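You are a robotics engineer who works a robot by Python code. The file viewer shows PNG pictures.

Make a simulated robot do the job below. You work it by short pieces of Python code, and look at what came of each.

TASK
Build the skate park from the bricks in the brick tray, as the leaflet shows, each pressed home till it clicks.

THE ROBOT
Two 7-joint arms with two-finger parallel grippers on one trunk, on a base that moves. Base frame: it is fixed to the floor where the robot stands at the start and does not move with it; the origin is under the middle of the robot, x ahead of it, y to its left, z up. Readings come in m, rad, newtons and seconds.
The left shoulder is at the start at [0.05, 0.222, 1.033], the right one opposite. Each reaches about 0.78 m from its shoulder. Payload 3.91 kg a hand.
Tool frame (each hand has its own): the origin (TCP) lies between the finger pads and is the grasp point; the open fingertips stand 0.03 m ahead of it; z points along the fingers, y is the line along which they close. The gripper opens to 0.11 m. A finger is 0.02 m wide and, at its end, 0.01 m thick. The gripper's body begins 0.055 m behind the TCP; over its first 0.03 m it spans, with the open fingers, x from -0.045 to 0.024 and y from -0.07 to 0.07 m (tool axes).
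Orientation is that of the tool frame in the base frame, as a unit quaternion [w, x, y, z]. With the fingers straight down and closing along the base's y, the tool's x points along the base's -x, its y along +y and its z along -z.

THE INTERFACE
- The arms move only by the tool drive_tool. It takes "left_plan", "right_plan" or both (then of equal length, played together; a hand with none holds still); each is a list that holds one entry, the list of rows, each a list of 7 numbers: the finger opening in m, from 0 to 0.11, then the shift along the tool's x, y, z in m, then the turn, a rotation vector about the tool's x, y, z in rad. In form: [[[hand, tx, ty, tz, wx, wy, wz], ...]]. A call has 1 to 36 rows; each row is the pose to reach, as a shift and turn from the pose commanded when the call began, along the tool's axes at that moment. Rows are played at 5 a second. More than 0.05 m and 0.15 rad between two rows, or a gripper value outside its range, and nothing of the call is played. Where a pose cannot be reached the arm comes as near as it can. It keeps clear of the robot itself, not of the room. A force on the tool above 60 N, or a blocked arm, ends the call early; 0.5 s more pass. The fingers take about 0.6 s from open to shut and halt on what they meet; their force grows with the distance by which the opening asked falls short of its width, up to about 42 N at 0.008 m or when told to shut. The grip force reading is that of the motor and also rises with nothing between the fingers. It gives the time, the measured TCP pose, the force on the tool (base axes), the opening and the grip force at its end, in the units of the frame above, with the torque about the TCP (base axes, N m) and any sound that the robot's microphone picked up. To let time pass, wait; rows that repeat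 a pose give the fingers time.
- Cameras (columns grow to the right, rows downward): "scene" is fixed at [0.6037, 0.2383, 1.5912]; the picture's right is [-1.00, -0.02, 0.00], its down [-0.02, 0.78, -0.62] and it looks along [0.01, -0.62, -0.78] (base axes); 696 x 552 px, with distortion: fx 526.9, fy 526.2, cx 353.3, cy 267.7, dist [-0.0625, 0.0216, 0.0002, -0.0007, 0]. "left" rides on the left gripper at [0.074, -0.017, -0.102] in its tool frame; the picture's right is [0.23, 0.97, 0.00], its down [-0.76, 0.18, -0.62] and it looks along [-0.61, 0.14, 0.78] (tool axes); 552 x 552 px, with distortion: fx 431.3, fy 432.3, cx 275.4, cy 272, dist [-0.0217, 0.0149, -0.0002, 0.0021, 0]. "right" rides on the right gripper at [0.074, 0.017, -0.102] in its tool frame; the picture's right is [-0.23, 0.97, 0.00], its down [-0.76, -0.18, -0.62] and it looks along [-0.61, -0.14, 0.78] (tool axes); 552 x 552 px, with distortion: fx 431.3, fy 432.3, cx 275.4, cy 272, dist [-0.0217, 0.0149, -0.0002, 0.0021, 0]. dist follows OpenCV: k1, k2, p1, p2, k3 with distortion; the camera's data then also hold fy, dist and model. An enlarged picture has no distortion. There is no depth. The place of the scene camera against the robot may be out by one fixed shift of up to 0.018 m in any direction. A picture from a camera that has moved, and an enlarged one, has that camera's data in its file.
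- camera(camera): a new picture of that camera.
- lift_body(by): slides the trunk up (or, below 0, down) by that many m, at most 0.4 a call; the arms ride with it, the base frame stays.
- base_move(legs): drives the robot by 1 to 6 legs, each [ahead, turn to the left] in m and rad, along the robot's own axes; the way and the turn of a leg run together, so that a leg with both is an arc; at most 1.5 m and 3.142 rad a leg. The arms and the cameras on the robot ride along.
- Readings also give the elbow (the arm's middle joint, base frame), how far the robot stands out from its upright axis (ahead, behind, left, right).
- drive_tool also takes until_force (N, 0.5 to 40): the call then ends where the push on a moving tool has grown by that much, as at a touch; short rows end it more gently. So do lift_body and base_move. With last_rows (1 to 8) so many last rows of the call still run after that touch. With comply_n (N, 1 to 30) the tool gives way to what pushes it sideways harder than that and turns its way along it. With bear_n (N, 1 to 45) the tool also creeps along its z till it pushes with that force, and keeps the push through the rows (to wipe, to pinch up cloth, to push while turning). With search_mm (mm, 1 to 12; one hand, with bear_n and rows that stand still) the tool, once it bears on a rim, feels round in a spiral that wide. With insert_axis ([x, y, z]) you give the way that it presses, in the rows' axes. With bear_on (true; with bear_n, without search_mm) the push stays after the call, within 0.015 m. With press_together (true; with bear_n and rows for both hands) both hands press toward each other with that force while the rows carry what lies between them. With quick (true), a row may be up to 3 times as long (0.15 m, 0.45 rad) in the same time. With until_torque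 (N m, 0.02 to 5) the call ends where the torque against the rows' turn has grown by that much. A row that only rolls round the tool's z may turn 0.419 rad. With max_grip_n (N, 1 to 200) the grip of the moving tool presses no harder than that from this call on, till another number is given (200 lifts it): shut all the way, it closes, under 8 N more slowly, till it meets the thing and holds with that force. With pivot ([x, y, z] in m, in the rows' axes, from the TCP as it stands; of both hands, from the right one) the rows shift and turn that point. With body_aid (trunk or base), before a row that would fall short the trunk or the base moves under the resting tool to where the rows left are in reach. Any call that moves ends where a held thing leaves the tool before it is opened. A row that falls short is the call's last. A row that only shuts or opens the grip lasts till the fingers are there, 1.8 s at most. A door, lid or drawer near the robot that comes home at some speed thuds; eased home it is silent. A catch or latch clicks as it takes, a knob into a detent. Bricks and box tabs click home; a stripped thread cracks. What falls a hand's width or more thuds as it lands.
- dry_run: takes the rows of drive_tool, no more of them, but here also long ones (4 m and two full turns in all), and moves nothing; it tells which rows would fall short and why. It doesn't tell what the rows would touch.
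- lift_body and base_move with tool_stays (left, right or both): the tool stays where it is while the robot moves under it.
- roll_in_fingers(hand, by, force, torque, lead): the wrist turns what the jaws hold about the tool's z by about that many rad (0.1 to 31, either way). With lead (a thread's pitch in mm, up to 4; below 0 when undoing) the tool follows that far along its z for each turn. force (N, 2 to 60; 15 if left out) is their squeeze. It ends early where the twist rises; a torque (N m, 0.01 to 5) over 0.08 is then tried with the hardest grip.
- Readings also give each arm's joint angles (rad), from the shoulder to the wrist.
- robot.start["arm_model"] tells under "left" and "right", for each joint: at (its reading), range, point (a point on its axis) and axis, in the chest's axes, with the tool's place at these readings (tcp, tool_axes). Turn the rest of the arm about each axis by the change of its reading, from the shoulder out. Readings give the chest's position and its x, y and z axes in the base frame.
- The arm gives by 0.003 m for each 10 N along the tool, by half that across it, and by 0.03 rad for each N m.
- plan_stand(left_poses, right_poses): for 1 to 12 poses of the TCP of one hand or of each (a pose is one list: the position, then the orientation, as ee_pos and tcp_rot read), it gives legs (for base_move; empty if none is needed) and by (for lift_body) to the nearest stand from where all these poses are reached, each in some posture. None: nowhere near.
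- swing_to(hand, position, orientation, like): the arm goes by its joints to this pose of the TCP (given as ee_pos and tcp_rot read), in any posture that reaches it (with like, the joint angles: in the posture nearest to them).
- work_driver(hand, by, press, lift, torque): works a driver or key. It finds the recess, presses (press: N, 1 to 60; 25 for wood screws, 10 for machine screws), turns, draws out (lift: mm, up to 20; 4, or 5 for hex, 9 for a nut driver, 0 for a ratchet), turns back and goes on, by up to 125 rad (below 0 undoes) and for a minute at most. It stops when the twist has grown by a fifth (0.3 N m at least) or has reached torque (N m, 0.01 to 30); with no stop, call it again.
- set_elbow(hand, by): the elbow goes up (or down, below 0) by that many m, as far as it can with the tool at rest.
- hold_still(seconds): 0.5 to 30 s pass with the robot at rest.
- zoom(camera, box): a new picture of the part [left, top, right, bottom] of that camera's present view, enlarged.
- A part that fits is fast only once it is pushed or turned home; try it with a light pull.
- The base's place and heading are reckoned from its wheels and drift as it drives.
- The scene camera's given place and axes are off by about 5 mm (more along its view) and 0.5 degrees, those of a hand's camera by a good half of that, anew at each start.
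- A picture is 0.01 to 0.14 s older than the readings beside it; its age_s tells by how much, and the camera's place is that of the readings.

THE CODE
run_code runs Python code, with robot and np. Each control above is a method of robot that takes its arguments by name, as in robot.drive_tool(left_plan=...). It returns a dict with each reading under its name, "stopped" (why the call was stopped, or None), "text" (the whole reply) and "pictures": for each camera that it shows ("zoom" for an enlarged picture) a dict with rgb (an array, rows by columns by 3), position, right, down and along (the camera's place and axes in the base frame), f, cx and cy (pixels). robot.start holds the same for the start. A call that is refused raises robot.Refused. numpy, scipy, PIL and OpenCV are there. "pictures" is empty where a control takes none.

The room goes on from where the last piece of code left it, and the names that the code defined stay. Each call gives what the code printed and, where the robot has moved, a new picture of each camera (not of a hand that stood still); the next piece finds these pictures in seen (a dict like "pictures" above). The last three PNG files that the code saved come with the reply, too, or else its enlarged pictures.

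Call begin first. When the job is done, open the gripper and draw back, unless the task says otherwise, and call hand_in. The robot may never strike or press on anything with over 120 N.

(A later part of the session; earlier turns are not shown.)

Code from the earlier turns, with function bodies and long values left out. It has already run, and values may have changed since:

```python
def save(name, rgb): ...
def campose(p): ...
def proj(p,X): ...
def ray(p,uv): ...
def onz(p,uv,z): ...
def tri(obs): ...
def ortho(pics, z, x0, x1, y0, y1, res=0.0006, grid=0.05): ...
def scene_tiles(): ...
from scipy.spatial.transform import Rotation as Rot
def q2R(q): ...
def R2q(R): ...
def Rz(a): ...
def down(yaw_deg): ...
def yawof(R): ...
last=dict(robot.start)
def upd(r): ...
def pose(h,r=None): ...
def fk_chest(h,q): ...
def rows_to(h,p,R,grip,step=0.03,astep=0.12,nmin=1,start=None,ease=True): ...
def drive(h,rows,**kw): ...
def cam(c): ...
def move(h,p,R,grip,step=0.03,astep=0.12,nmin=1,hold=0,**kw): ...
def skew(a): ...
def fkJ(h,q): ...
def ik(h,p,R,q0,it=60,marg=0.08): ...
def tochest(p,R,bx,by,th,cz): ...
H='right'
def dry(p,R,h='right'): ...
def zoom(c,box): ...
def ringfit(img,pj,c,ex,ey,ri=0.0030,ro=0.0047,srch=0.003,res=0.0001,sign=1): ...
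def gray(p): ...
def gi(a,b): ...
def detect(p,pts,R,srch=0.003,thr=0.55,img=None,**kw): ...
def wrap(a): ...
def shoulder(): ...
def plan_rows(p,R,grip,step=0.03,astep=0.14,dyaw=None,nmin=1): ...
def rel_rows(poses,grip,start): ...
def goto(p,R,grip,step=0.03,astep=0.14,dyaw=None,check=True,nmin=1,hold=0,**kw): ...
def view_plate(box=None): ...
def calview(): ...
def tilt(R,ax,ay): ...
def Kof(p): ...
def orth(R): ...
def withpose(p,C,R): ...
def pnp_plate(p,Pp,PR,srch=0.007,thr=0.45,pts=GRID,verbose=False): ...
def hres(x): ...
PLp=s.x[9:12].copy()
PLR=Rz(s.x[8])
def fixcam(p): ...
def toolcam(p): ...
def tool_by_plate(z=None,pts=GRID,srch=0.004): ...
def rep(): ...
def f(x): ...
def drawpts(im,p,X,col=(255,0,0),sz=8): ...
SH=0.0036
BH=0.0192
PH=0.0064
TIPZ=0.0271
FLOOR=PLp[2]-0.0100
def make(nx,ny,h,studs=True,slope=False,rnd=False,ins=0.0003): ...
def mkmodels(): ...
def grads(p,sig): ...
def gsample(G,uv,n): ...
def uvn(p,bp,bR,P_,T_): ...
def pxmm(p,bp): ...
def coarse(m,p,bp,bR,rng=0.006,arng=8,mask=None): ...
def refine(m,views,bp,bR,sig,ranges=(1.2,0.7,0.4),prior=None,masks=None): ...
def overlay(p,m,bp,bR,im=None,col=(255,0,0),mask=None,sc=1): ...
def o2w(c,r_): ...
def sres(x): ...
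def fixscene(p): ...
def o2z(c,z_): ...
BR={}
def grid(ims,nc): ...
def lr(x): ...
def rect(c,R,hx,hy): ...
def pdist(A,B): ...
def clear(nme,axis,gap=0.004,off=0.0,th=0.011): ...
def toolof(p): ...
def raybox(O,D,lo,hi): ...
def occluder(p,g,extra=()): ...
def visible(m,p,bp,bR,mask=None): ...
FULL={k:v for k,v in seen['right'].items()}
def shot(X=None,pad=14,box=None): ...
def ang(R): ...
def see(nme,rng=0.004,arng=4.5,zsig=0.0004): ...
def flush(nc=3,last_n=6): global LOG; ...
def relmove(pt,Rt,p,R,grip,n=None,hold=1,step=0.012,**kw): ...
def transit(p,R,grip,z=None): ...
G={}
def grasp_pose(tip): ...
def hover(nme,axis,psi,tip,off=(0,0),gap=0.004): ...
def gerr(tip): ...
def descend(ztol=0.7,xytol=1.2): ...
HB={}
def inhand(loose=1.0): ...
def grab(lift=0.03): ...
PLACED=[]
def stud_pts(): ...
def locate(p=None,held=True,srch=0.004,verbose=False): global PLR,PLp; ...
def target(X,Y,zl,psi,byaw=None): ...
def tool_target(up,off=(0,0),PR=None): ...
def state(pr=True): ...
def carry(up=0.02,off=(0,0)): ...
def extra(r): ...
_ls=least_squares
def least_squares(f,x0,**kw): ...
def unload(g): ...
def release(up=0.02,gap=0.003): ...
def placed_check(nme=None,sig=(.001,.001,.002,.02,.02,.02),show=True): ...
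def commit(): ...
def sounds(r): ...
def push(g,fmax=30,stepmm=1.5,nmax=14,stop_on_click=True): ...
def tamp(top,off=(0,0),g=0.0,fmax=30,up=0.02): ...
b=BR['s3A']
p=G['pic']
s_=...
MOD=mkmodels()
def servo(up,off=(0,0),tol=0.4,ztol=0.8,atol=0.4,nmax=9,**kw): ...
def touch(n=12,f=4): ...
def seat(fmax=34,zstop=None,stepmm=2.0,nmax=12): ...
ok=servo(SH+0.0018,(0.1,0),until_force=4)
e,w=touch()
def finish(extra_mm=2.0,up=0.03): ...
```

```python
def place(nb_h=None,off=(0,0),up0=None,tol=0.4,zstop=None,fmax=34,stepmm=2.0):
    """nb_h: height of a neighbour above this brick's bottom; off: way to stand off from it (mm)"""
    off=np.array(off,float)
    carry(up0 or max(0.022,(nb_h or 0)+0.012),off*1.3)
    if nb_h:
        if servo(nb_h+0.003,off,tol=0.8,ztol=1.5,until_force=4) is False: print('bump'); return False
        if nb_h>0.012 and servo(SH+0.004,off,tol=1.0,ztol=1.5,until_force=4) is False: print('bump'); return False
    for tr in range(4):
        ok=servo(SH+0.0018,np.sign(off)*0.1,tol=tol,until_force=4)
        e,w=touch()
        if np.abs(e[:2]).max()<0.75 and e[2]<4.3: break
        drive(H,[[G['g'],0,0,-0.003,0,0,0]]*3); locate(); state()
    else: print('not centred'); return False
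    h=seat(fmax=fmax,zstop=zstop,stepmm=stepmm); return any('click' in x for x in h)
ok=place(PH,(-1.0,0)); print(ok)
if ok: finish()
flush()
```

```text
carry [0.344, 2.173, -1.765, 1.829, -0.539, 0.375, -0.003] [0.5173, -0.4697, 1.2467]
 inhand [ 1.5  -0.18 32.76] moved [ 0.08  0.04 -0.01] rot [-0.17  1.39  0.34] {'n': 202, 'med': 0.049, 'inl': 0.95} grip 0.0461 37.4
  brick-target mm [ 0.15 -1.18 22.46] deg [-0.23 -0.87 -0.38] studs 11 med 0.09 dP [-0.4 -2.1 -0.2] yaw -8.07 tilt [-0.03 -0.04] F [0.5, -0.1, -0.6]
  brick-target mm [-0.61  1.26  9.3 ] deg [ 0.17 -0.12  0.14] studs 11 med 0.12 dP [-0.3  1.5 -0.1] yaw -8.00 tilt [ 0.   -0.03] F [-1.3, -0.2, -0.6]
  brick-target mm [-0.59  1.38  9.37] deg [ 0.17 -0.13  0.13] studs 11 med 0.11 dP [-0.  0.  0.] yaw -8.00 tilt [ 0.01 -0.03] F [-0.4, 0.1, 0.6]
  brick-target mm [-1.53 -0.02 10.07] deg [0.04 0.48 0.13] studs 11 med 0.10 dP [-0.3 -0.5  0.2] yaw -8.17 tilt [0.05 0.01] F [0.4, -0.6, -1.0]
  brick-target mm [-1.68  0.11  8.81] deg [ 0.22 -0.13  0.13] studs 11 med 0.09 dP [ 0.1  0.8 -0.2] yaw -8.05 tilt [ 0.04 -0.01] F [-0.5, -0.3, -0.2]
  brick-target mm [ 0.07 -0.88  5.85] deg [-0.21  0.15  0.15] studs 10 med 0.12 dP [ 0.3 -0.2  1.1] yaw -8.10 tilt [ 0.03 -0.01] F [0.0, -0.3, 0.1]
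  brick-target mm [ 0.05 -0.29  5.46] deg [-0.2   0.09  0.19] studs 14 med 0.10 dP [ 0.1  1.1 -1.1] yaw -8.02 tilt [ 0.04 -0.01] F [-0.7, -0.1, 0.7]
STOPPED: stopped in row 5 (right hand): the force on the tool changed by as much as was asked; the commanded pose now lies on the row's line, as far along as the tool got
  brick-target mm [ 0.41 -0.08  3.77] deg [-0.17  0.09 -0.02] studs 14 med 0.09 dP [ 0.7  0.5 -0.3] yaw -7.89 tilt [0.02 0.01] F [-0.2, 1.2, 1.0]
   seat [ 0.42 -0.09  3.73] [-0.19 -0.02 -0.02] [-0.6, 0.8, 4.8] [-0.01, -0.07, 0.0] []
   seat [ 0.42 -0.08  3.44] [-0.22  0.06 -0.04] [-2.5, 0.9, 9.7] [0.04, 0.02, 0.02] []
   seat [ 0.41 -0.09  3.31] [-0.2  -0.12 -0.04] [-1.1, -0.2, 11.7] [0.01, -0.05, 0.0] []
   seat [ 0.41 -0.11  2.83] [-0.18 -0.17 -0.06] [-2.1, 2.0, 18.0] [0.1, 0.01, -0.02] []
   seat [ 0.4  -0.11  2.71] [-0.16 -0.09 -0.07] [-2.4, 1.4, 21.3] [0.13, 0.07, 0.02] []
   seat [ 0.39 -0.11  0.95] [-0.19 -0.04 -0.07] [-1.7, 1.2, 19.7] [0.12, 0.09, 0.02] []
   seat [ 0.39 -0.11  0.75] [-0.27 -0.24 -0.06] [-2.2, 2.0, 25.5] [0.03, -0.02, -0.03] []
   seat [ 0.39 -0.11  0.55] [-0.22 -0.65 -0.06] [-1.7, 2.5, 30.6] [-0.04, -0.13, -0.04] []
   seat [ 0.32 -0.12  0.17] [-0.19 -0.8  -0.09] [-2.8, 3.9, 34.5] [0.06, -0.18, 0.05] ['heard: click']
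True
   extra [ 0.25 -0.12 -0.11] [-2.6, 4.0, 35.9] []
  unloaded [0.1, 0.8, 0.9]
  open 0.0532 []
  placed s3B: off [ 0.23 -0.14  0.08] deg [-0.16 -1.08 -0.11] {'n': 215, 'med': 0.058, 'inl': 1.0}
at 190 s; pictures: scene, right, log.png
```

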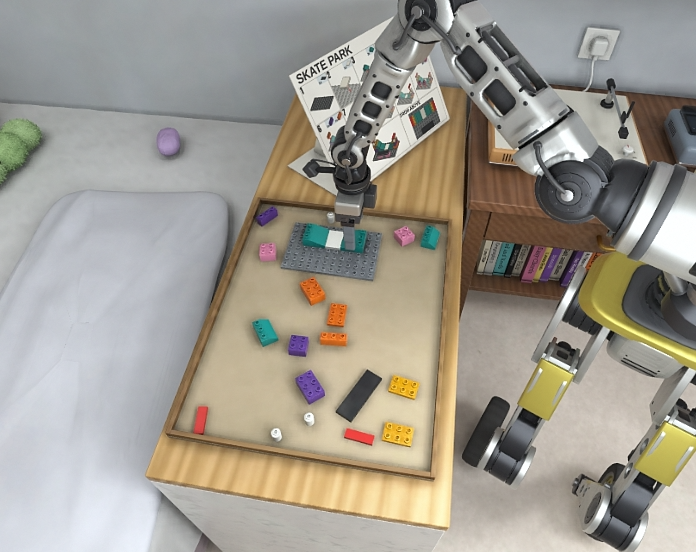

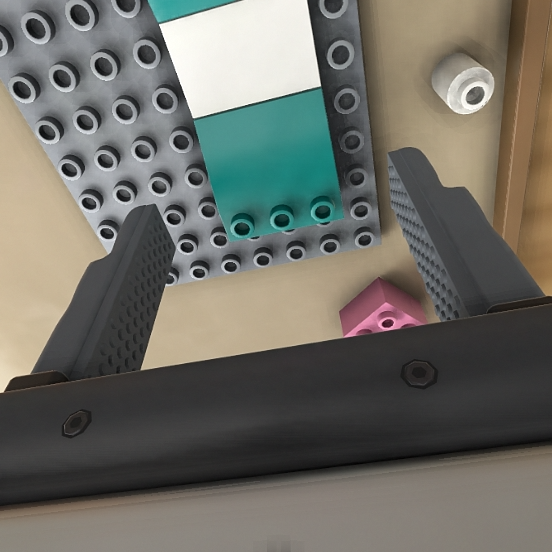

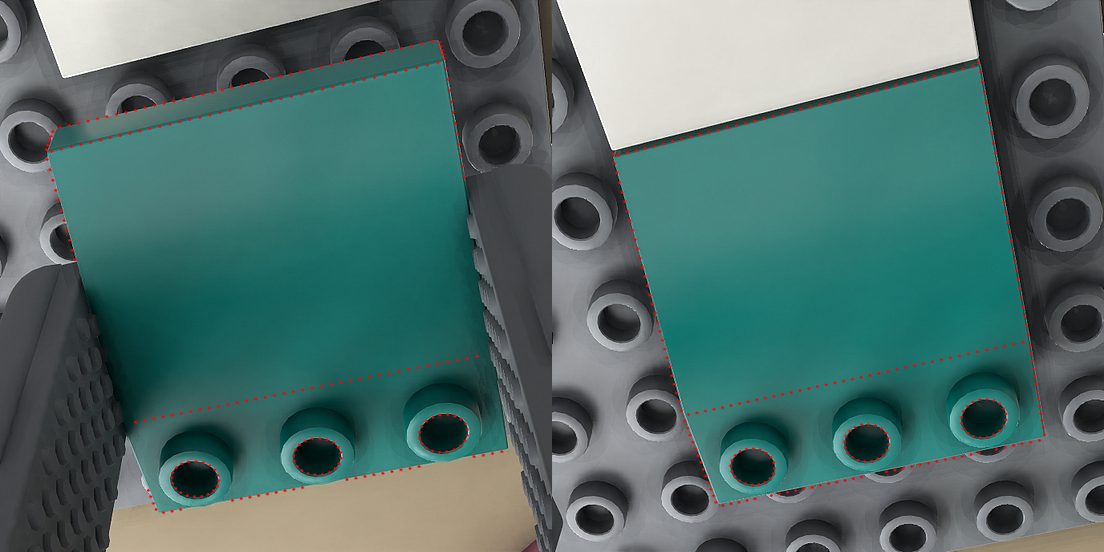

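```python
def ppos(X,Y,z): return PLp+PLR@[X/1000,Y/1000,z-SH]
def pdown(psi): return down(ang(PLR)+psi)
def stud_check(p=None):
    p=p or G['pic']; PR=G['PR']; img=0.5*(gray(p)+p['rgb'].max(2).astype(np.float32)); pts=stud_pts()
    for n_,ty,bp,bR in PLACED:
        st=[s_ for s_ in bp+MOD[ty]['studs']@bR.T if np.linalg.norm(pts-s_,axis=1).min()<1e-5]
        if not st: continue
        st=np.array(st); d=detect(p,PLp+st@PR.T,PR,srch=0.0012,thr=0.35,img=img)
        if not d: continue
        X=PLp+st[[k[0] for k in d]]@PR.T; uv=np.array([k[1] for k in d])
        dz=[_ls(lambda x:proj(p,X[i]+[0,0,x[0]])[0]-uv[i],[1e-4],x_scale=1e-3) for i in range(len(d))]
        print('  studs of',n_,'dz',[round(float(s_.x[0])*1000,2) for s_ in dz],'res',[round(float(np.linalg.norm(s_.fun)),1) for s_ in dz])
def front(X,Y=0,z=0.008,back=0.05,hgt=0.045,psi=-90):
    R=pdown(psi); p=ppos(X,Y,z)+R@[back,0,0]+[0,0,hgt+TIPZ]
    transit(p,R,0.11,z=max(p[2],pose(H)[0][2]))
    p0=locate(held=False,verbose=True); stud_check(); return p0
def closeup(X,Y,z,half=46):
    p0=G['pic'];pt,Rt=toolof(p0); uv=proj(toolcam(FULL),(ppos(X,Y,z)-pt)@Rt)[0]; uv=np.clip(uv,half,552-half)
    return withpose(zoom('right',[uv[0]-half,uv[1]-half,uv[0]+half,uv[1]+half]),*campose(p0))
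goto(pose(H)[0]+[0,0,0.04],pose(H)[1],0.11)
front(0,0,0.0,back=0.03,hgt=0.045)
ims=[closeup(X,0,0.006,60)['rgb'] for X in (46,0,-46)]
save('a.png',grid(ims,3))
```

```text
studs 45 med 0.06 dP [0.  0.6 0.4] yaw -7.93 tilt [-0.06 -0.06]
  studs of s3A dz [0.21, 0.15, 0.1] res [0.1, 0.0, 0.1]
  studs of s3B dz [0.06, 0.01, -0.0] res [0.1, 0.1, 0.1]
at 196 s; pictures: scene, right, a.png
```

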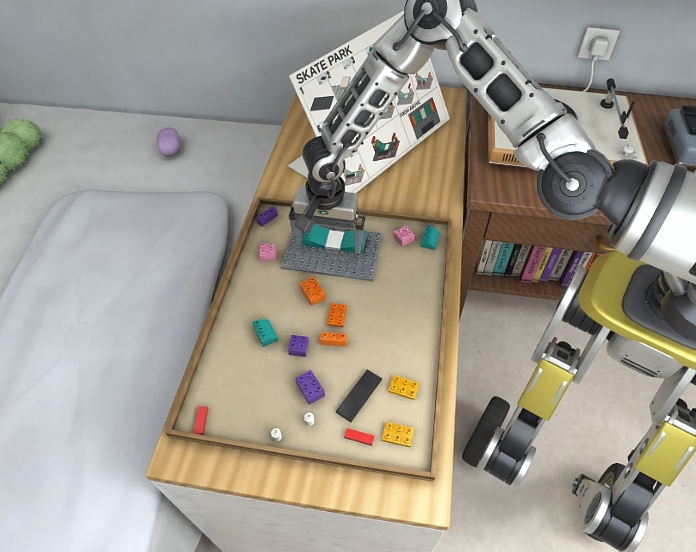

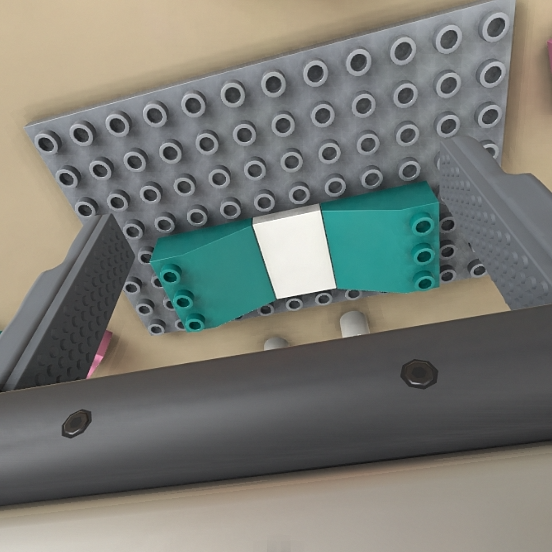

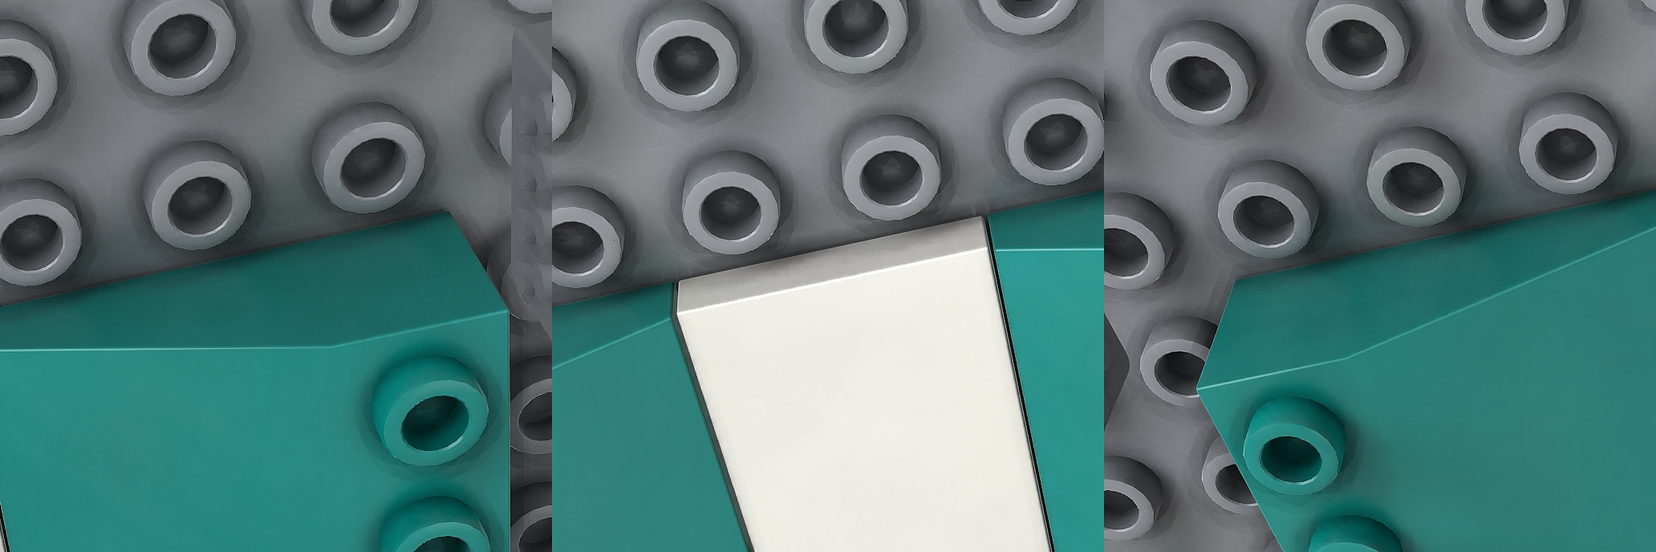

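```python
hover('pur23','y',-146,0.007); descend()
def geomfit(nme,p):
    b=BR[nme];m=MOD[b['ty']];img=0.5*(gray(p)+p['rgb'].max(2).astype(np.float32))
    d=detect(p,b['p']+m['studs']@b['R'].T,b['R'],srch=0.001,thr=0.3,img=img); ids=[k[0] for k in d];uv=np.array([k[1] for k in d])
    s_=_ls(lambda x:(proj(p,x[:3]+m['studs'][ids]@Rz(x[3]).T)-uv).ravel(),np.r_[b['p'],np.radians(ang(b['R']))],x_scale=1e-3)
    print('rings',len(d),np.round((s_.x[:3]-b['p'])*1000,2),np.degrees(s_.x[3])-ang(b['R']),np.abs(s_.fun).max())
    return s_.x[:3],Rz(s_.x[3])
bp,bR=geomfit('pur23',G['pic'])
im=overlay(G['pic'],MOD['b23'],bp,bR,sc=2); save('a.png',im); LOG=[]
```

```text
hover [0.6935, -0.1596, 0.7946] -146.0 [-0.705, 2.049, -0.075, 1.745, -1.234, 0.726, 0.62] [0.6029, -0.3355, 1.1927]
 see pur23: d [-1.1 -0.6  0.3] z 0.3 yaw -145.92 {'n': 321, 'med': 0.107, 'inl': 0.91}
 see pur23: d [ 0.7  0.6 -0.5] z -0.2 yaw -145.96 {'n': 321, 'med': 0.097, 'inl': 0.89}
  err [ 0.95  0.62 16.19] [-0.27  0.19  0.32]
 see pur23: d [-1.8  0.7 -0.9] z -1.1 yaw -145.94 {'n': 313, 'med': 0.099, 'inl': 0.75}
  err [0.3  0.47 0.03] [ 0.01 -0.22 -0.18]
rings 6 [-0.25 -0.08 -0.31] 0.07875228494935982 0.34521577017142135
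at 204 s; pictures: scene, right, a.png
```

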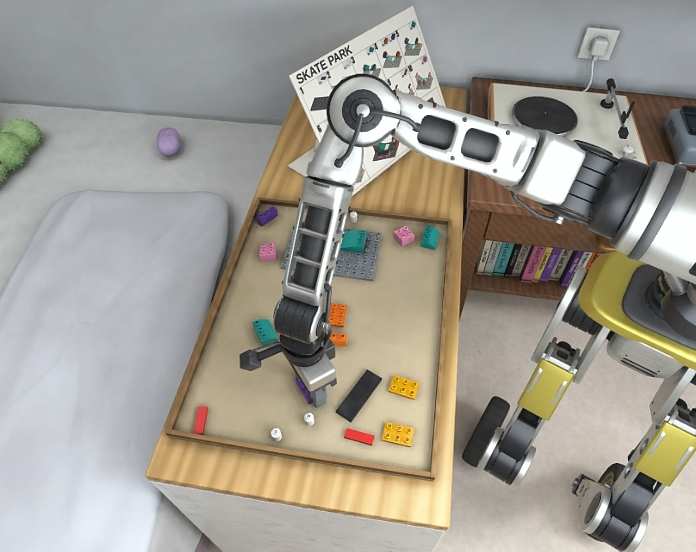

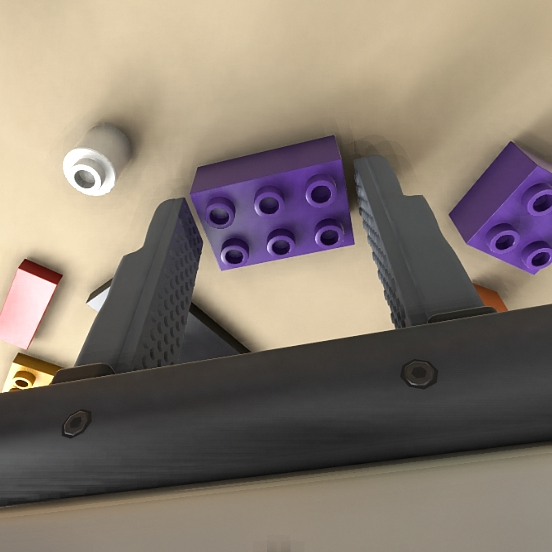

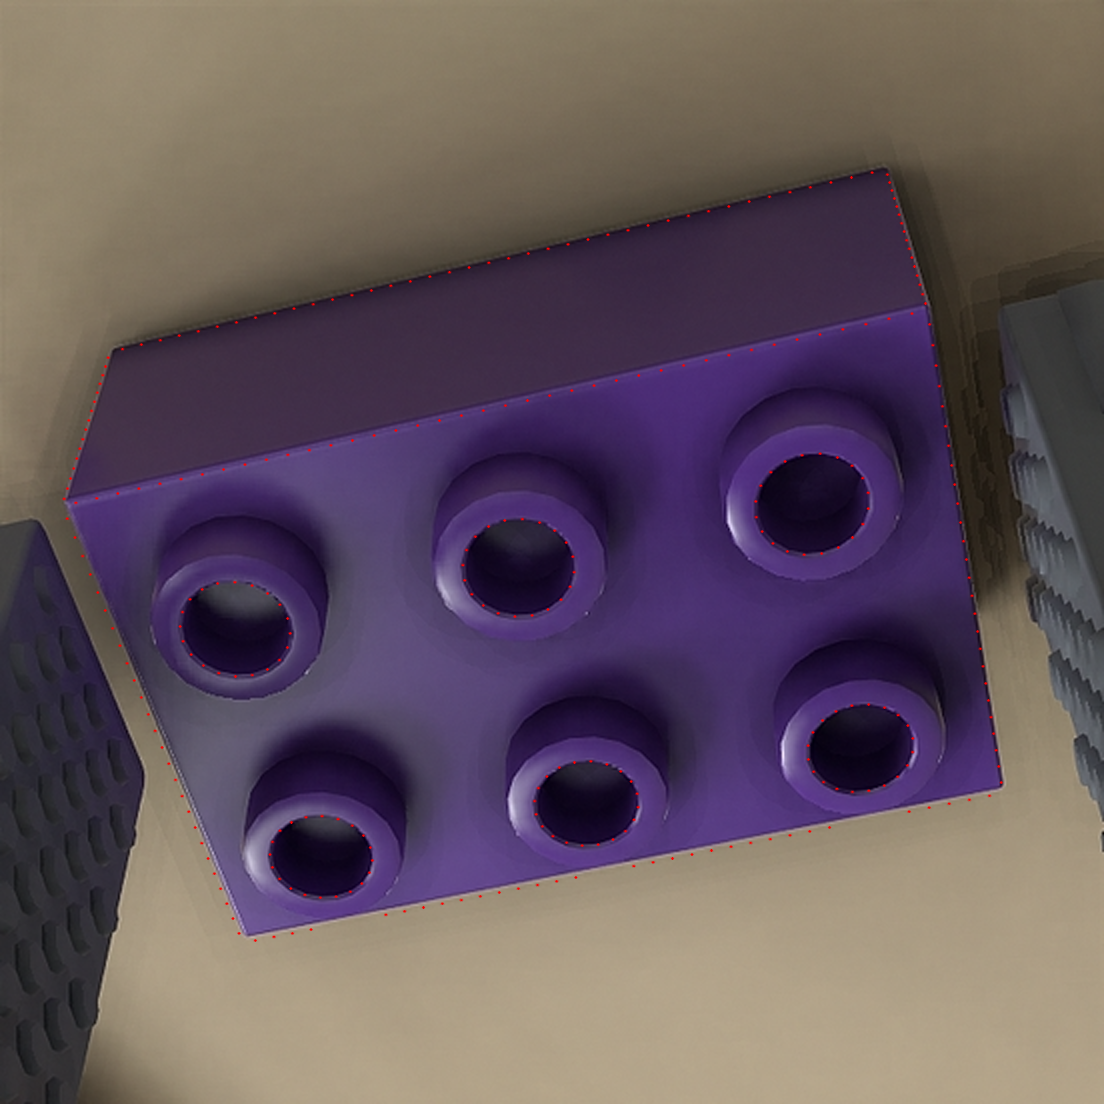

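```python
p=G['pic'];Gd=grads(p,1.0);oc=occluder(p,last['right_grip_width']);res=[]
for sh in (0.0036,0.0038,0.004,0.0042,0.0044):
    row=[]
    for ins in (0.0001,0.0002,0.0003,0.0004,0.0005):
        m=make(2,3,BH,studs=False,ins=ins); b2=bp-[0,0,sh-SH]
        P_,T_,W=visible(m,p,b2,bR,oc); uv,n=uvn(p,b2,bR,P_,T_)
        row.append(float(np.sqrt(gsample(Gd,uv[None],n[None])).mean()))
    print(sh,np.round(row,2))
```

```text
0.0036 [1.75 1.93 1.98 1.92 1.85]
0.0038 [1.94 2.26 2.41 2.32 2.04]
0.004 [2.12 2.54 2.73 2.6  2.16]
0.0042 [2.28 2.66 2.81 2.62 2.11]
0.0044 [2.34 2.56 2.6  2.41 1.96]
at 204 s; pictures: none, as the robot has not moved
```

```python
dS=0.0041-SH; SH=0.0041; FLOOR-=dS; TIPZ=0.0275; LIP=0.0066; MOD=mkmodels()
PLACED=[(n_,ty,bp_-[0,0,dS],R_) for n_,ty,bp_,R_ in PLACED]
def inhand(loose=1.0):
    m=MOD[BR[G['n']]['ty']]
    p=toolcam(shot(HB['p']+m['verts']@HB['R'].T,pad=14)); oc=occluder(p,last['right_grip_width'])
    bp,bR,sc=coarse(m,p,HB['p'],HB['R'],0.0018,1.5,oc)
    bp,bR,inf=refine(m,[p],bp,bR,np.array([.003,.002,.001,0.003,0.004,1e-5 if m['rnd'] else .02])*loose,masks=[oc],prior=(HB['p'],HB['Rp']))
    w=np.degrees(Rot.from_matrix(bR@HB['R0'].T).as_rotvec())
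    print(' inhand',np.round(bp*1000,2),'moved',np.round((bp-HB['p'])*1000,2),'rot',np.round(w,2),inf,'grip',last['right_grip_width'],last['right_grasp_force'])
    HB['p'],HB['R']=bp,bR; LOG.append(overlay(p,m,bp,bR,mask=oc))
def grab(lift=0.03):
    b=BR[G['n']]; pt,Rt=toolof(G['pic']); G['g']=max(0.0,G['w']-0.010)
    hp=Rt.T@(b['p']-pt); hR=Rt.T@b['R']
    R0=down(0).T@Rz(np.radians(-G['da'])) if not MOD[b['ty']]['rnd'] else down(0).T
    hp[1]=-(R0@[G['off'][0],G['off'][1],0])[1]
    up=Rt.T@[0,0,1.]; ry=np.arctan2(-up[0],-up[2])
    Rp=Rot.from_rotvec([0,ry,0]).as_matrix()@R0
    HB.clear();HB.update(p=hp,R=Rp.copy(),R0=R0,Rp=Rp)
    r=drive(H,[[G['g'],0,0,0,0,0,0]]*5); print(' shut',r['right_grip_width'],r['right_grasp_force'],r['right_ft_force'],'tilt prior',round(np.degrees(ry),2),sounds(r))
    r=drive(H,[[G['g'],0,0,-lift*t,0,0,0] for t in (0.1,0.35,0.7,1,1)])
    b['gone']=True; inhand()
G['pic']=see('pur23',0.0012,0); grab(); target(80,-24,0,-180)
ok=place(BH+SH,(1.5,0)); print(ok)
if ok: finish(); stud_check()
flush()
```

```text
see pur23: d [-0.2 -0.1 -0.8] z -1.4 yaw -145.93 {'n': 309, 'med': 0.047, 'inl': 1.0}
 shut 0.0463 35.2 [0.5, 0.3, -0.2] tilt prior -0.22 []
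 inhand [ 0.32 -0.26 34.88] moved [-0.12 -0.26 -0.03] rot [-0.04 -0.42  0.18] {'n': 257, 'med': 0.05, 'inl': 1.0} grip 0.0463 35.3
 target brick yaw on plate -180.0
 carry [0.457, 1.998, -1.637, 1.333, -0.606, 0.738, 0.028] [0.5375, -0.4753, 1.1986]
 inhand [ 0.31 -0.28 36.81] moved [-0.01 -0.02  1.93] rot [-0.02 -0.41  0.17] {'n': 258, 'med': 0.05, 'inl': 0.99} grip 0.0463 35.4
  brick-target mm [-1.37  2.08 34.5 ] deg [-0.04 -0.25 -0.04] studs 13 med 0.08 dP [ 0.6 -0.8  0.1] yaw -7.89 tilt [0.05 0.04] F [0.1, -0.1, 0.2]
  brick-target mm [ 3.19 -0.35 26.1 ] deg [-0.07  0.1  -0.09] studs 7 med 0.06 dP [-0.6  0.4  1.2] yaw -7.76 tilt [0.02 0.03] F [0.0, 0.7, -0.4]
  brick-target mm [ 2.14 -0.57 25.95] deg [-0.05  0.12 -0.09] studs 7 med 0.08 dP [0.1 0.5 0.3] yaw -7.90 tilt [0.02 0.04] F [0.3, 0.0, -0.7]
Traceback (most recent call last):
  File "code47", line 24, in <module>
    ok=place(BH+SH,(1.5,0)); print(ok)
  File "code43", line 8, in place
    if nb_h>0.012 and servo(SH+0.004,off,tol=1.0,ztol=1.5,until_force=4) is False: print('bump'); return False
                      ~~~~~^^^^^^^^^^^^^^^^^^^^^^^^^^^^^^^^^^^^^^^^^^^^^
  File "code41", line 12, in servo
    locate(); e,w=state()
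    ~~~~~~^^
  File "code34", line 23, in locate
    if len(d)<4: raise RuntimeError('few studs %d'%len(d))
                 ^^^^^^^^^^^^^^^^^^^^^^^^^^^^^^^^^^^^^^^^^
RuntimeError: few studs 3
at 217 s; pictures: scene, right, 388_zoom.png, 390_zoom.png, 392_zoom.png
```

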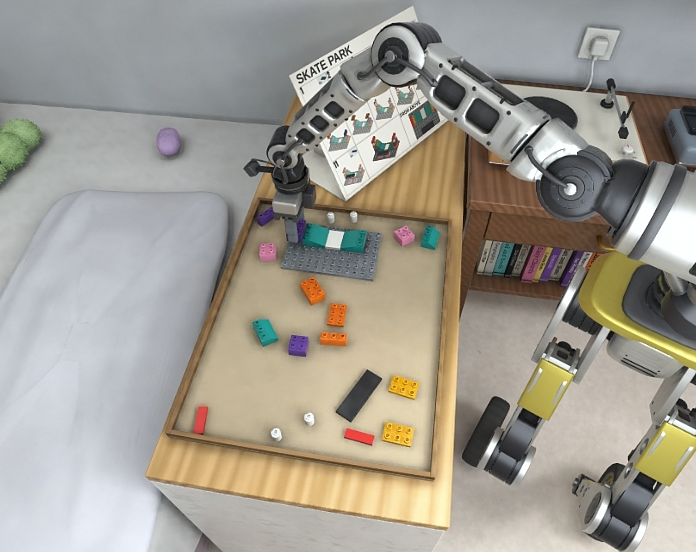

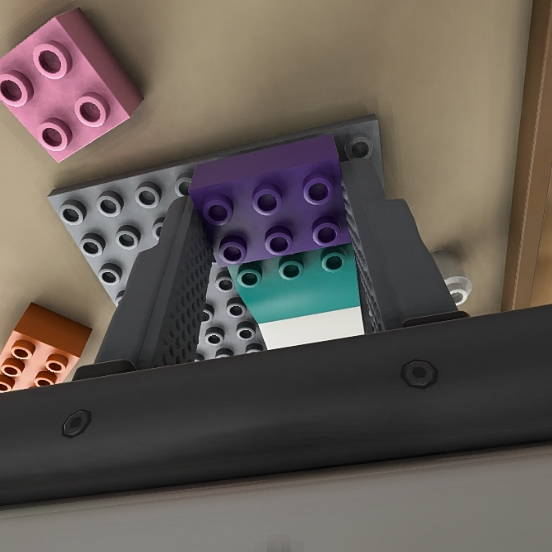

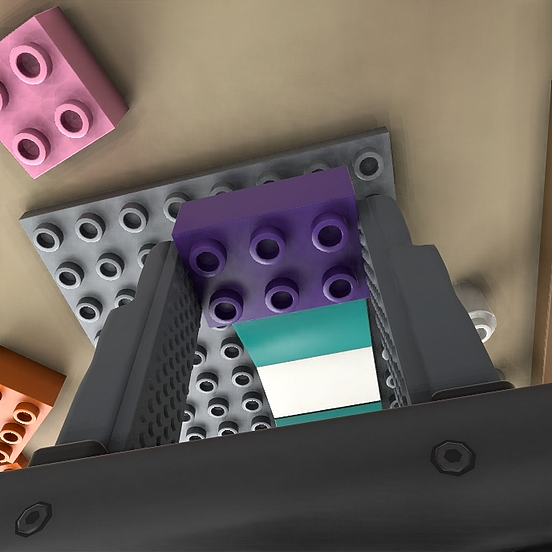

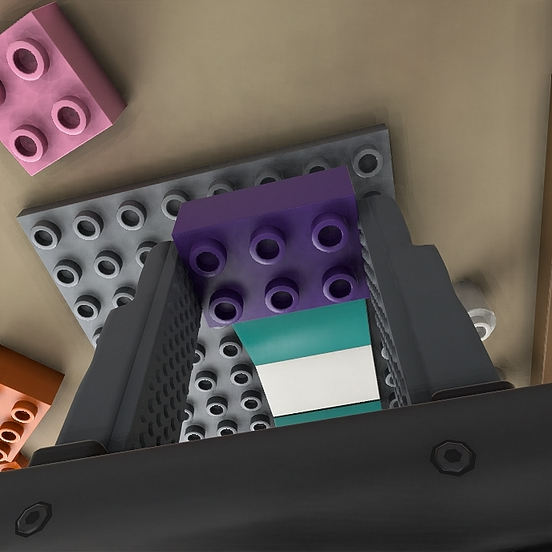

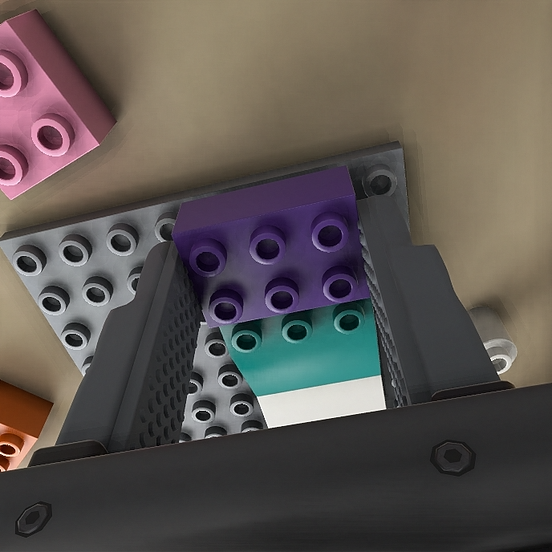

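```python
inhand(); flush()
def locate(p=None,held=True,srch=0.004,verbose=False):
    global PLp,PLR
    p=p or shot(box=[20,0,480,460]); pt,Rt=toolof(p)
    ex=[(MOD[ty],PLp+PLR@bp,PLR@bR) for n_,ty,bp,bR in PLACED]
    if held: ex.append((MOD[BR[G['n']]['ty']],pt+Rt@HB['p'],Rt@HB['R']))
    oc=occluder(p,last['right_grip_width'],ex); pts=stud_pts(); X=PLp+pts@PLR.T
    bad=np.zeros(len(pts),int)
    for o in ([.003,0,0],[-.003,0,0],[0,.003,0],[0,-.003,0]): bad+=oc(X+o)
    pts=pts[bad<=1]; img=0.5*(gray(p)+p['rgb'].max(2).astype(np.float32))
    x=np.r_[PLp,np.radians(ang(PLR)),0,0]
    mk=lambda x:(x[:3],Rot.from_rotvec([x[4],x[5],0]).as_matrix()@Rz(x[3]))
    for it,s_ in enumerate((srch,0.001)):
        Pp,PR=mk(x); d=detect(p,Pp+pts@PR.T,PR,srch=s_,thr=0.3,img=img,res=0.00015 if it==0 else 0.00012)
        if len(d)<4: raise RuntimeError('few studs %d of %d'%(len(d),len(pts)))
        ids=np.array([k[0] for k in d]);uv=np.array([k[1] for k in d])
        if it==0: x[:3]+=np.median([k[3]-(Pp+PR@pts[k[0]]) for k in d],0)
        def f(x):
            Pp,PR=mk(x); return np.r_[(proj(p,Pp+pts[ids]@PR.T)-uv).ravel(),x[4:]/0.001*0.15,(x[2]-PLp[2])/0.001*0.08]
        x=least_squares(f,x,loss='cauchy',f_scale=0.3,x_scale=[1e-3]*3+[1e-2]*3).x
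    e=np.linalg.norm(f(x)[:-3].reshape(-1,2),axis=1); Pp,PR=mk(x)
    inf=f'studs {int((e<0.6).sum())}/{len(e)}/{len(pts)} med {np.median(e):.2f} dP {np.round((Pp-PLp)*1000,1)} yaw {np.degrees(x[3]):.2f}'
    if verbose: print(' ',inf,np.round([k[2] for k in d],2),np.round(e,2))
    if np.median(e)>0.6: raise RuntimeError('bad plate fit '+inf)
    PLp,PLR=Pp,Rz(x[3]); G['PR']=PR; G['pic']=p; G['inf']=inf
    return p
locate(verbose=True); state()
```

```text
inhand [ 0.33 -0.27 36.93] moved [0.02 0.01 0.12] rot [-0.01 -0.44  0.21] {'n': 259, 'med': 0.053, 'inl': 0.98} grip 0.0463 35.6
  studs 9/9/9 med 0.08 dP [-0.4 -0.1 -1.7] yaw -7.91 [0.48 0.43 0.44 0.45 0.46 0.45 0.42 0.41 0.38] [0.05 0.08 0.07 0.12 0.   0.08 0.15 0.04 0.21]
  brick-target mm [1.96 0.55 7.72] deg [-0.07  0.18 -0.07] studs 9/9/9 med 0.08 dP [-0.4 -0.1 -1.7] yaw -7.91 F [0.3, -0.4, -0.6]
at 217 s; pictures: log.png
```

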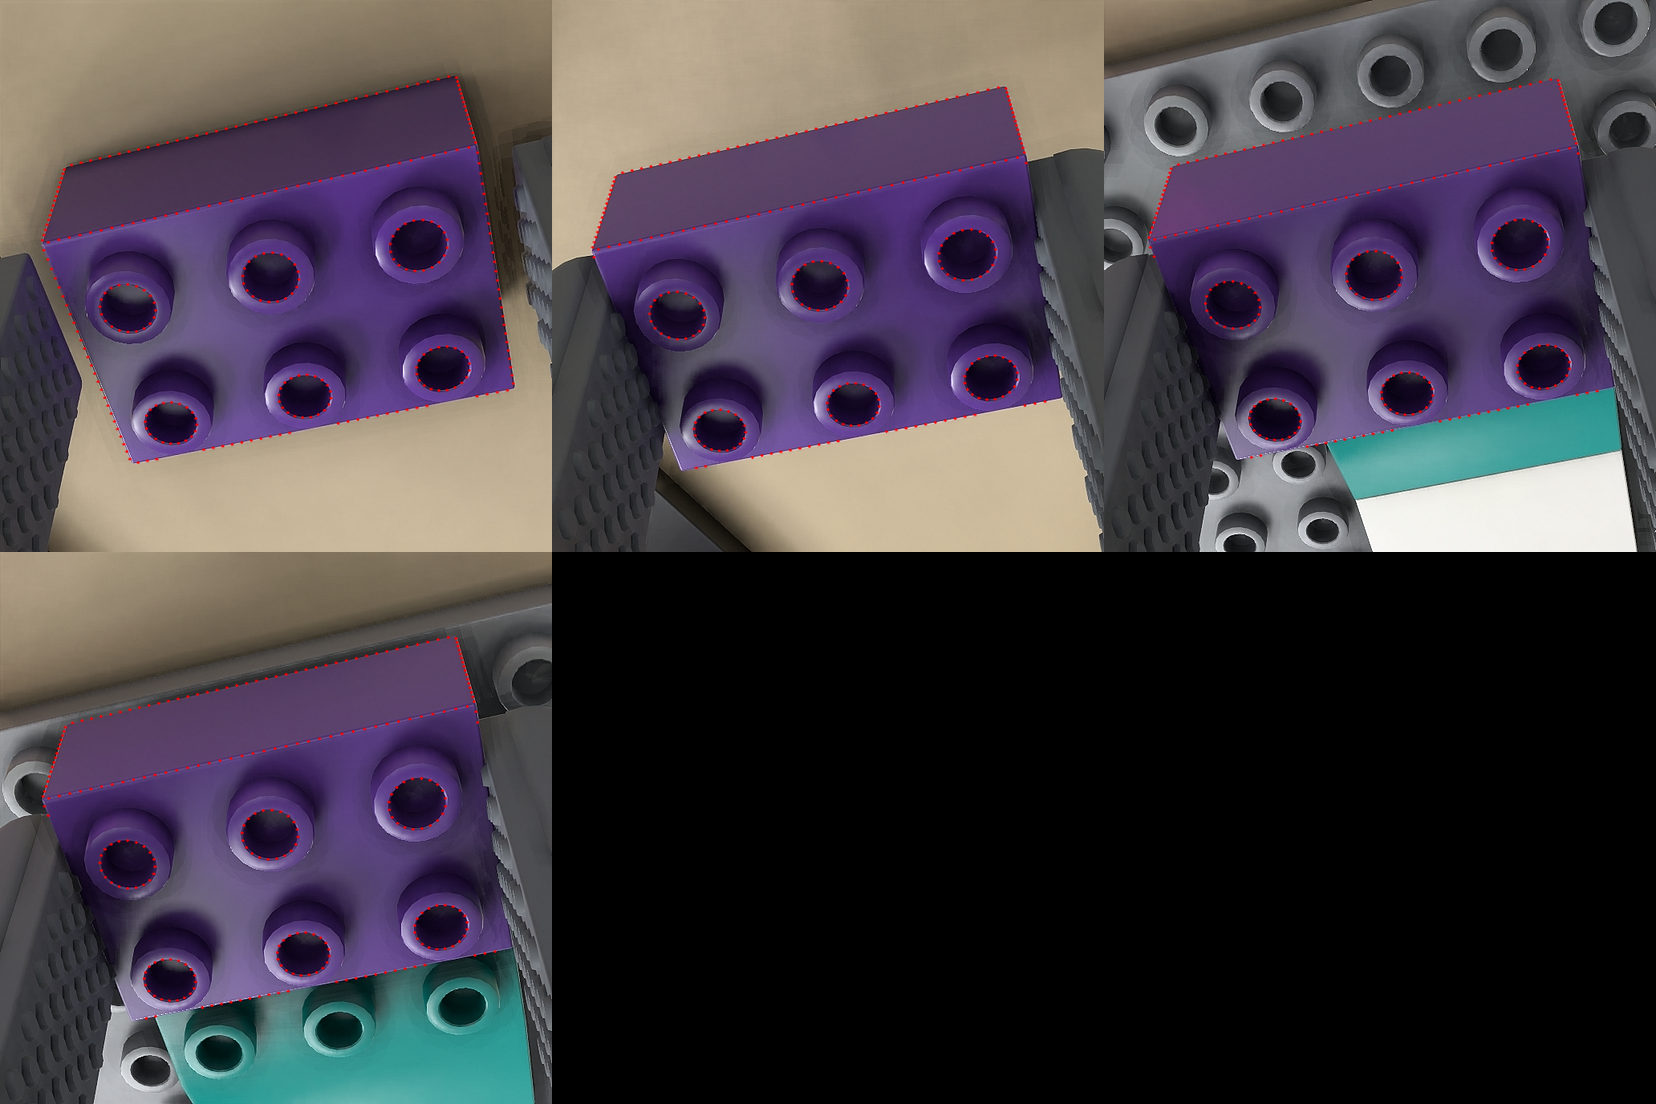

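```python
def land(off=(0,0),tol=0.4,zstop=None,fmax=34,stepmm=2.0,cen=0.75):
    off=np.array(off,float)
    for tr in range(4):
        ok=servo(SH+0.0016,np.sign(off)*0.1,tol=tol,until_force=4)
        e,w=touch()
        if np.abs(e[:2]).max()<cen and e[2]<SH*1000+0.6: break
        drive(H,[[G['g'],0,0,-0.003,0,0,0]]*3); inhand(); locate(); state()
    else: print('not centred'); return False
    h=seat(fmax=fmax,zstop=zstop,stepmm=stepmm); return any('click' in x for x in h)
def place(nb_h=None,off=(0,0),up0=None,**kw):
    off=np.array(off,float)
    carry(up0 or max(0.022,(nb_h or 0)+0.012),off*1.3)
    if nb_h:
        if servo(nb_h+0.003,off,tol=0.8,ztol=1.5,until_force=4) is False: print('bump'); return False
        if nb_h>0.012 and servo(SH+0.004,off,tol=1.0,ztol=1.5,until_force=4) is False: print('bump'); return False
        inhand()
    return land(off,**kw)
ok=land((1.5,0)); print(ok)
if ok: finish(); stud_check()
flush()
```

```text
brick-target mm [-0.47  0.47  5.64] deg [-0.05  0.17 -0.02] studs 9/9/9 med 0.08 dP [ 2.1 -2.   0.4] yaw -7.99 F [-0.1, 0.1, 0.4]
  brick-target mm [ 0.61 -0.17  5.36] deg [ 0.11 -0.35 -0.07] studs 11/11/11 med 0.13 dP [-1.6  0.3  0.3] yaw -7.94 F [0.2, 0.5, -0.4]
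  brick-target mm [-0.23 -0.39  6.55] deg [ 0.01 -0.36 -0.02] studs 10/10/10 med 0.06 dP [2.  0.7 0.5] yaw -7.98 F [0.1, 0.0, 0.4]
  brick-target mm [ 0.73 -0.23  5.62] deg [-0.07  0.12  0.46] studs 12/12/12 med 0.11 dP [-2.3  0.2 -0.6] yaw -8.00 F [0.3, -0.8, 0.2]
  brick-target mm [ 0.72 -0.22  5.52] deg [-0.04  0.19 -0.03] studs 9/9/9 med 0.09 dP [0.6 0.4 0.4] yaw -8.03 F [0.7, 0.5, -0.3]
  brick-target mm [-0.49 -0.38  5.31] deg [ 0.    0.19 -0.06] studs 11/11/11 med 0.14 dP [-0.2  0.2  0.7] yaw -7.99 F [-0.3, 0.1, -0.1]
  brick-target mm [ 0.82 -0.32  5.58] deg [-0.08  0.16 -0.01] studs 9/9/9 med 0.10 dP [-0.3 -1.4 -1.8] yaw -8.01 F [0.2, 0.1, -1.2]
  brick-target mm [ 0.65 -0.11  5.31] deg [ 0.05 -0.33 -0.01] studs 11/11/11 med 0.07 dP [1.1 1.6 1. ] yaw -7.98 F [-0.1, -0.2, 1.1]
  brick-target mm [ 0.77 -0.13  6.45] deg [ 0.03 -0.35 -0.02] studs 9/9/9 med 0.09 dP [-0.2 -1.3 -0.3] yaw -7.94 F [0.5, 0.1, -0.7]
STOPPED: stopped in row 8 (right hand): the force on the tool changed by as much as was asked; the commanded pose now lies on the row's line, as far along as the tool got
  brick-target mm [-0.15  0.04  3.02] deg [ 0.43  0.26 -0.1 ] studs 10/10/10 med 0.17 dP [-0.5  1.2  0.8] yaw -7.90 F [-0.3, 0.0, 0.4]
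   seat [-0.08  0.01  3.09] [ 0.42  0.2  -0.07] [-0.6, 0.0, 4.0] [0.01, 0.03, 0.02] []
   seat [-0.02 -0.02  2.95] [ 0.51  0.12 -0.05] [-1.2, 2.6, 9.1] [0.06, 0.05, 0.01] []
   seat [-0.04 -0.01  2.7 ] [ 0.46  0.06 -0.06] [-1.2, 1.0, 12.9] [0.07, 0.08, 0.02] []
   seat [-0.04  0.01  0.2 ] [ 0.35  0.11 -0.06] [-1.3, 0.3, 12.6] [0.03, 0.09, 0.01] []
   seat [-0.06  0.02  0.  ] [ 0.44  0.08 -0.07] [-1.4, 2.2, 14.4] [0.03, 0.03, 0.03] []
   seat [-0.04  0.   -0.09] [ 0.22  0.03 -0.07] [-2.8, 3.2, 18.7] [-0.1, 0.16, 0.06] ['heard: click']
True
   extra [-0.03 -0.   -0.11] [-2.5, 1.8, 20.7] []
  unloaded [-0.1, -0.1, 0.7]
  open 0.0533 []
  placed pur23: off [-0.02 -0.14  0.16] deg [-0.16 -0.    0.07] {'n': 321, 'med': 0.039, 'inl': 1.0}
  studs of s3A dz [0.12, 0.04, -0.02] res [0.1, 0.0, 0.0]
  studs of pur23 dz [-0.03, -0.06, -0.05, 0.02, -0.04, -0.07] res [0.1, 0.1, 0.0, 0.0, 0.1, 0.0]
at 239 s; pictures: scene, right, log.png
```

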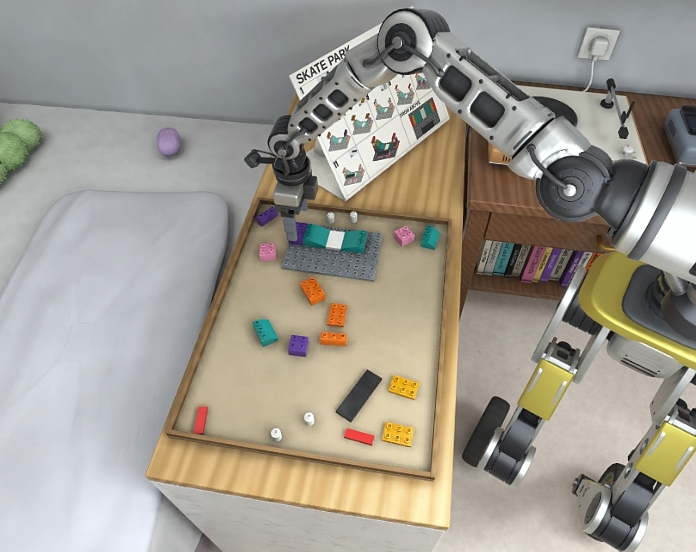

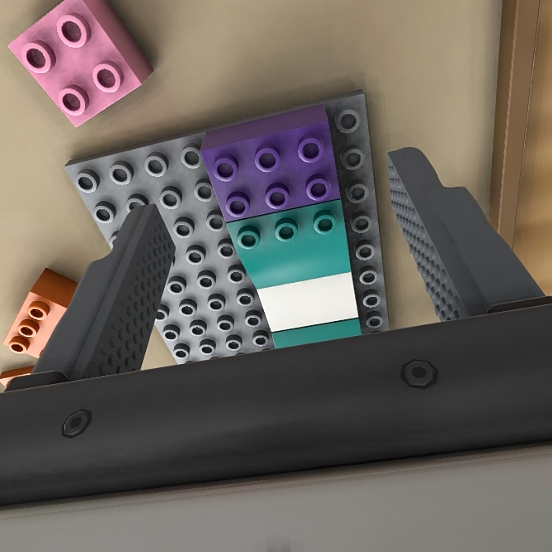

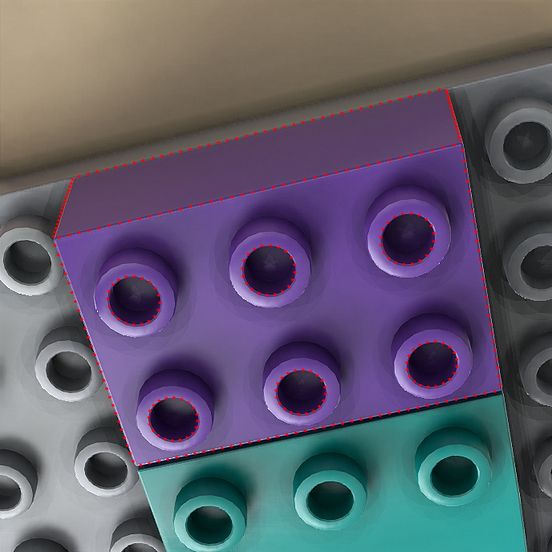

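```python
hover('ora23','y',-149,0.007); assert descend(); grab(); target(-80,-24,0,-180)
ok=place(BH+SH,(-1.5,0),tol=0.55); print(ok)
if ok: finish(); stud_check()
flush(3,3)
```

```text
hover [0.7055, -0.3638, 0.794] -148.7 [0.183, 2.018, -1.208, 1.744, -1.035, 0.6, 0.033] [0.5555, -0.442, 1.2165]
 see ora23: d [-0.1  0.1 -0.3] z 0.2 yaw -148.56 {'n': 315, 'med': 0.047, 'inl': 1.0}
 see ora23: d [-0.1 -0.7 -0.8] z -0.5 yaw -148.56 {'n': 313, 'med': 0.046, 'inl': 1.0}
  err [ 0.06 -1.1  17.39] [-0.16  0.1  -0.13]
 see ora23: d [-0.7  0.4  0.2] z -0.3 yaw -148.64 {'n': 309, 'med': 0.05, 'inl': 1.0}
  err [ 0.27  0.83 -0.02] [ 0.11 -0.14  0.3 ]
 shut 0.046 36.9 [-0.1, -0.2, -1.0] tilt prior -0.14 []
 inhand [ 0.62 -0.25 34.39] moved [-0.07 -0.25 -0.09] rot [-0.03 -0.23  0.23] {'n': 258, 'med': 0.047, 'inl': 1.0} grip 0.046 38.1
 target brick yaw on plate -180.0
 carry [0.394, 2.288, -1.836, 2.032, -0.75, 0.267, 0.148] [0.4901, -0.4714, 1.2708]
 inhand [ 0.66 -0.26 34.3 ] moved [ 0.04 -0.01 -0.09] rot [-0.01 -0.23  0.24] {'n': 258, 'med': 0.047, 'inl': 1.0} grip 0.046 37.5
  brick-target mm [-3.21  0.48 34.76] deg [ 0.16 -0.47 -0.34] studs 26/26/74 med 0.08 dP [-2.  -0.  -1.1] yaw -7.92 F [0.4, 0.5, 0.1]
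  brick-target mm [-0.99 -0.16 26.67] deg [ 0.05 -0.03  0.14] studs 21/21/68 med 0.16 dP [ 1.2 -0.2 -0.1] yaw -7.85 F [0.1, 0.2, 0.0]
  brick-target mm [-2.03 -0.83  7.02] deg [ 0.03 -0.02  0.11] studs 18/18/67 med 0.18 dP [0.9 0.4 0. ] yaw -7.85 F [0.3, 0.6, -0.5]
 inhand [ 0.79 -0.24 34.11] moved [ 0.13  0.03 -0.18] rot [-0.01 -0.19  0.26] {'n': 224, 'med': 0.067, 'inl': 0.97} grip 0.046 38.0
  brick-target mm [-0.11 -0.07  6.49] deg [-0.2  -0.16 -0.31] studs 18/18/67 med 0.19 dP [-0.5 -1.3  0.8] yaw -7.90 F [-0.1, 0.0, -0.1]
STOPPED: stopped in row 9 (right hand): the force on the tool changed by as much as was asked; the commanded pose now lies on the row's line, as far along as the tool got
  brick-target mm [-0.08 -0.04  3.31] deg [-0.26 -0.08 -0.2 ] studs 17/17/66 med 0.16 dP [ 0.6  1.  -1.9] yaw -7.91 F [0.3, -0.4, -0.1]
   seat [-0.07 -0.04  3.3 ] [-0.29 -0.12 -0.17] [-0.7, 0.2, 5.6] [0.02, 0.01, 0.02] []
   seat [-0.05 -0.05  3.06] [-0.31  0.   -0.18] [-1.8, -0.2, 9.6] [0.05, 0.08, 0.05] []
   seat [-0.06 -0.02  2.53] [-0.43 -0.07 -0.2 ] [-2.3, -1.2, 15.0] [-0.07, 0.08, 0.02] []
   seat [-0.04 -0.08  0.19] [-0.32 -0.16 -0.17] [-0.4, 0.8, 11.9] [0.01, 0.07, 0.06] ['heard: click']
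True
   extra [-0.04 -0.08  0.12] [-2.7, -0.3, 21.7] []
  unloaded [-0.4, -0.8, 2.1]
  open 0.0534 []
  placed ora23: off [-0.01 -0.1   0.03] deg [-0.15 -0.17 -0.08] {'n': 206, 'med': 0.041, 'inl': 1.0}
  studs of s3B dz [-0.06, -0.1, -0.17] res [0.1, 0.1, 0.0]
  studs of ora23 dz [-0.02, 0.06, 0.11, -0.0, 0.05, 0.08] res [0.0, 0.0, 0.1, 0.2, 0.2, 0.3]
at 267 s; pictures: scene, right, log.png
```

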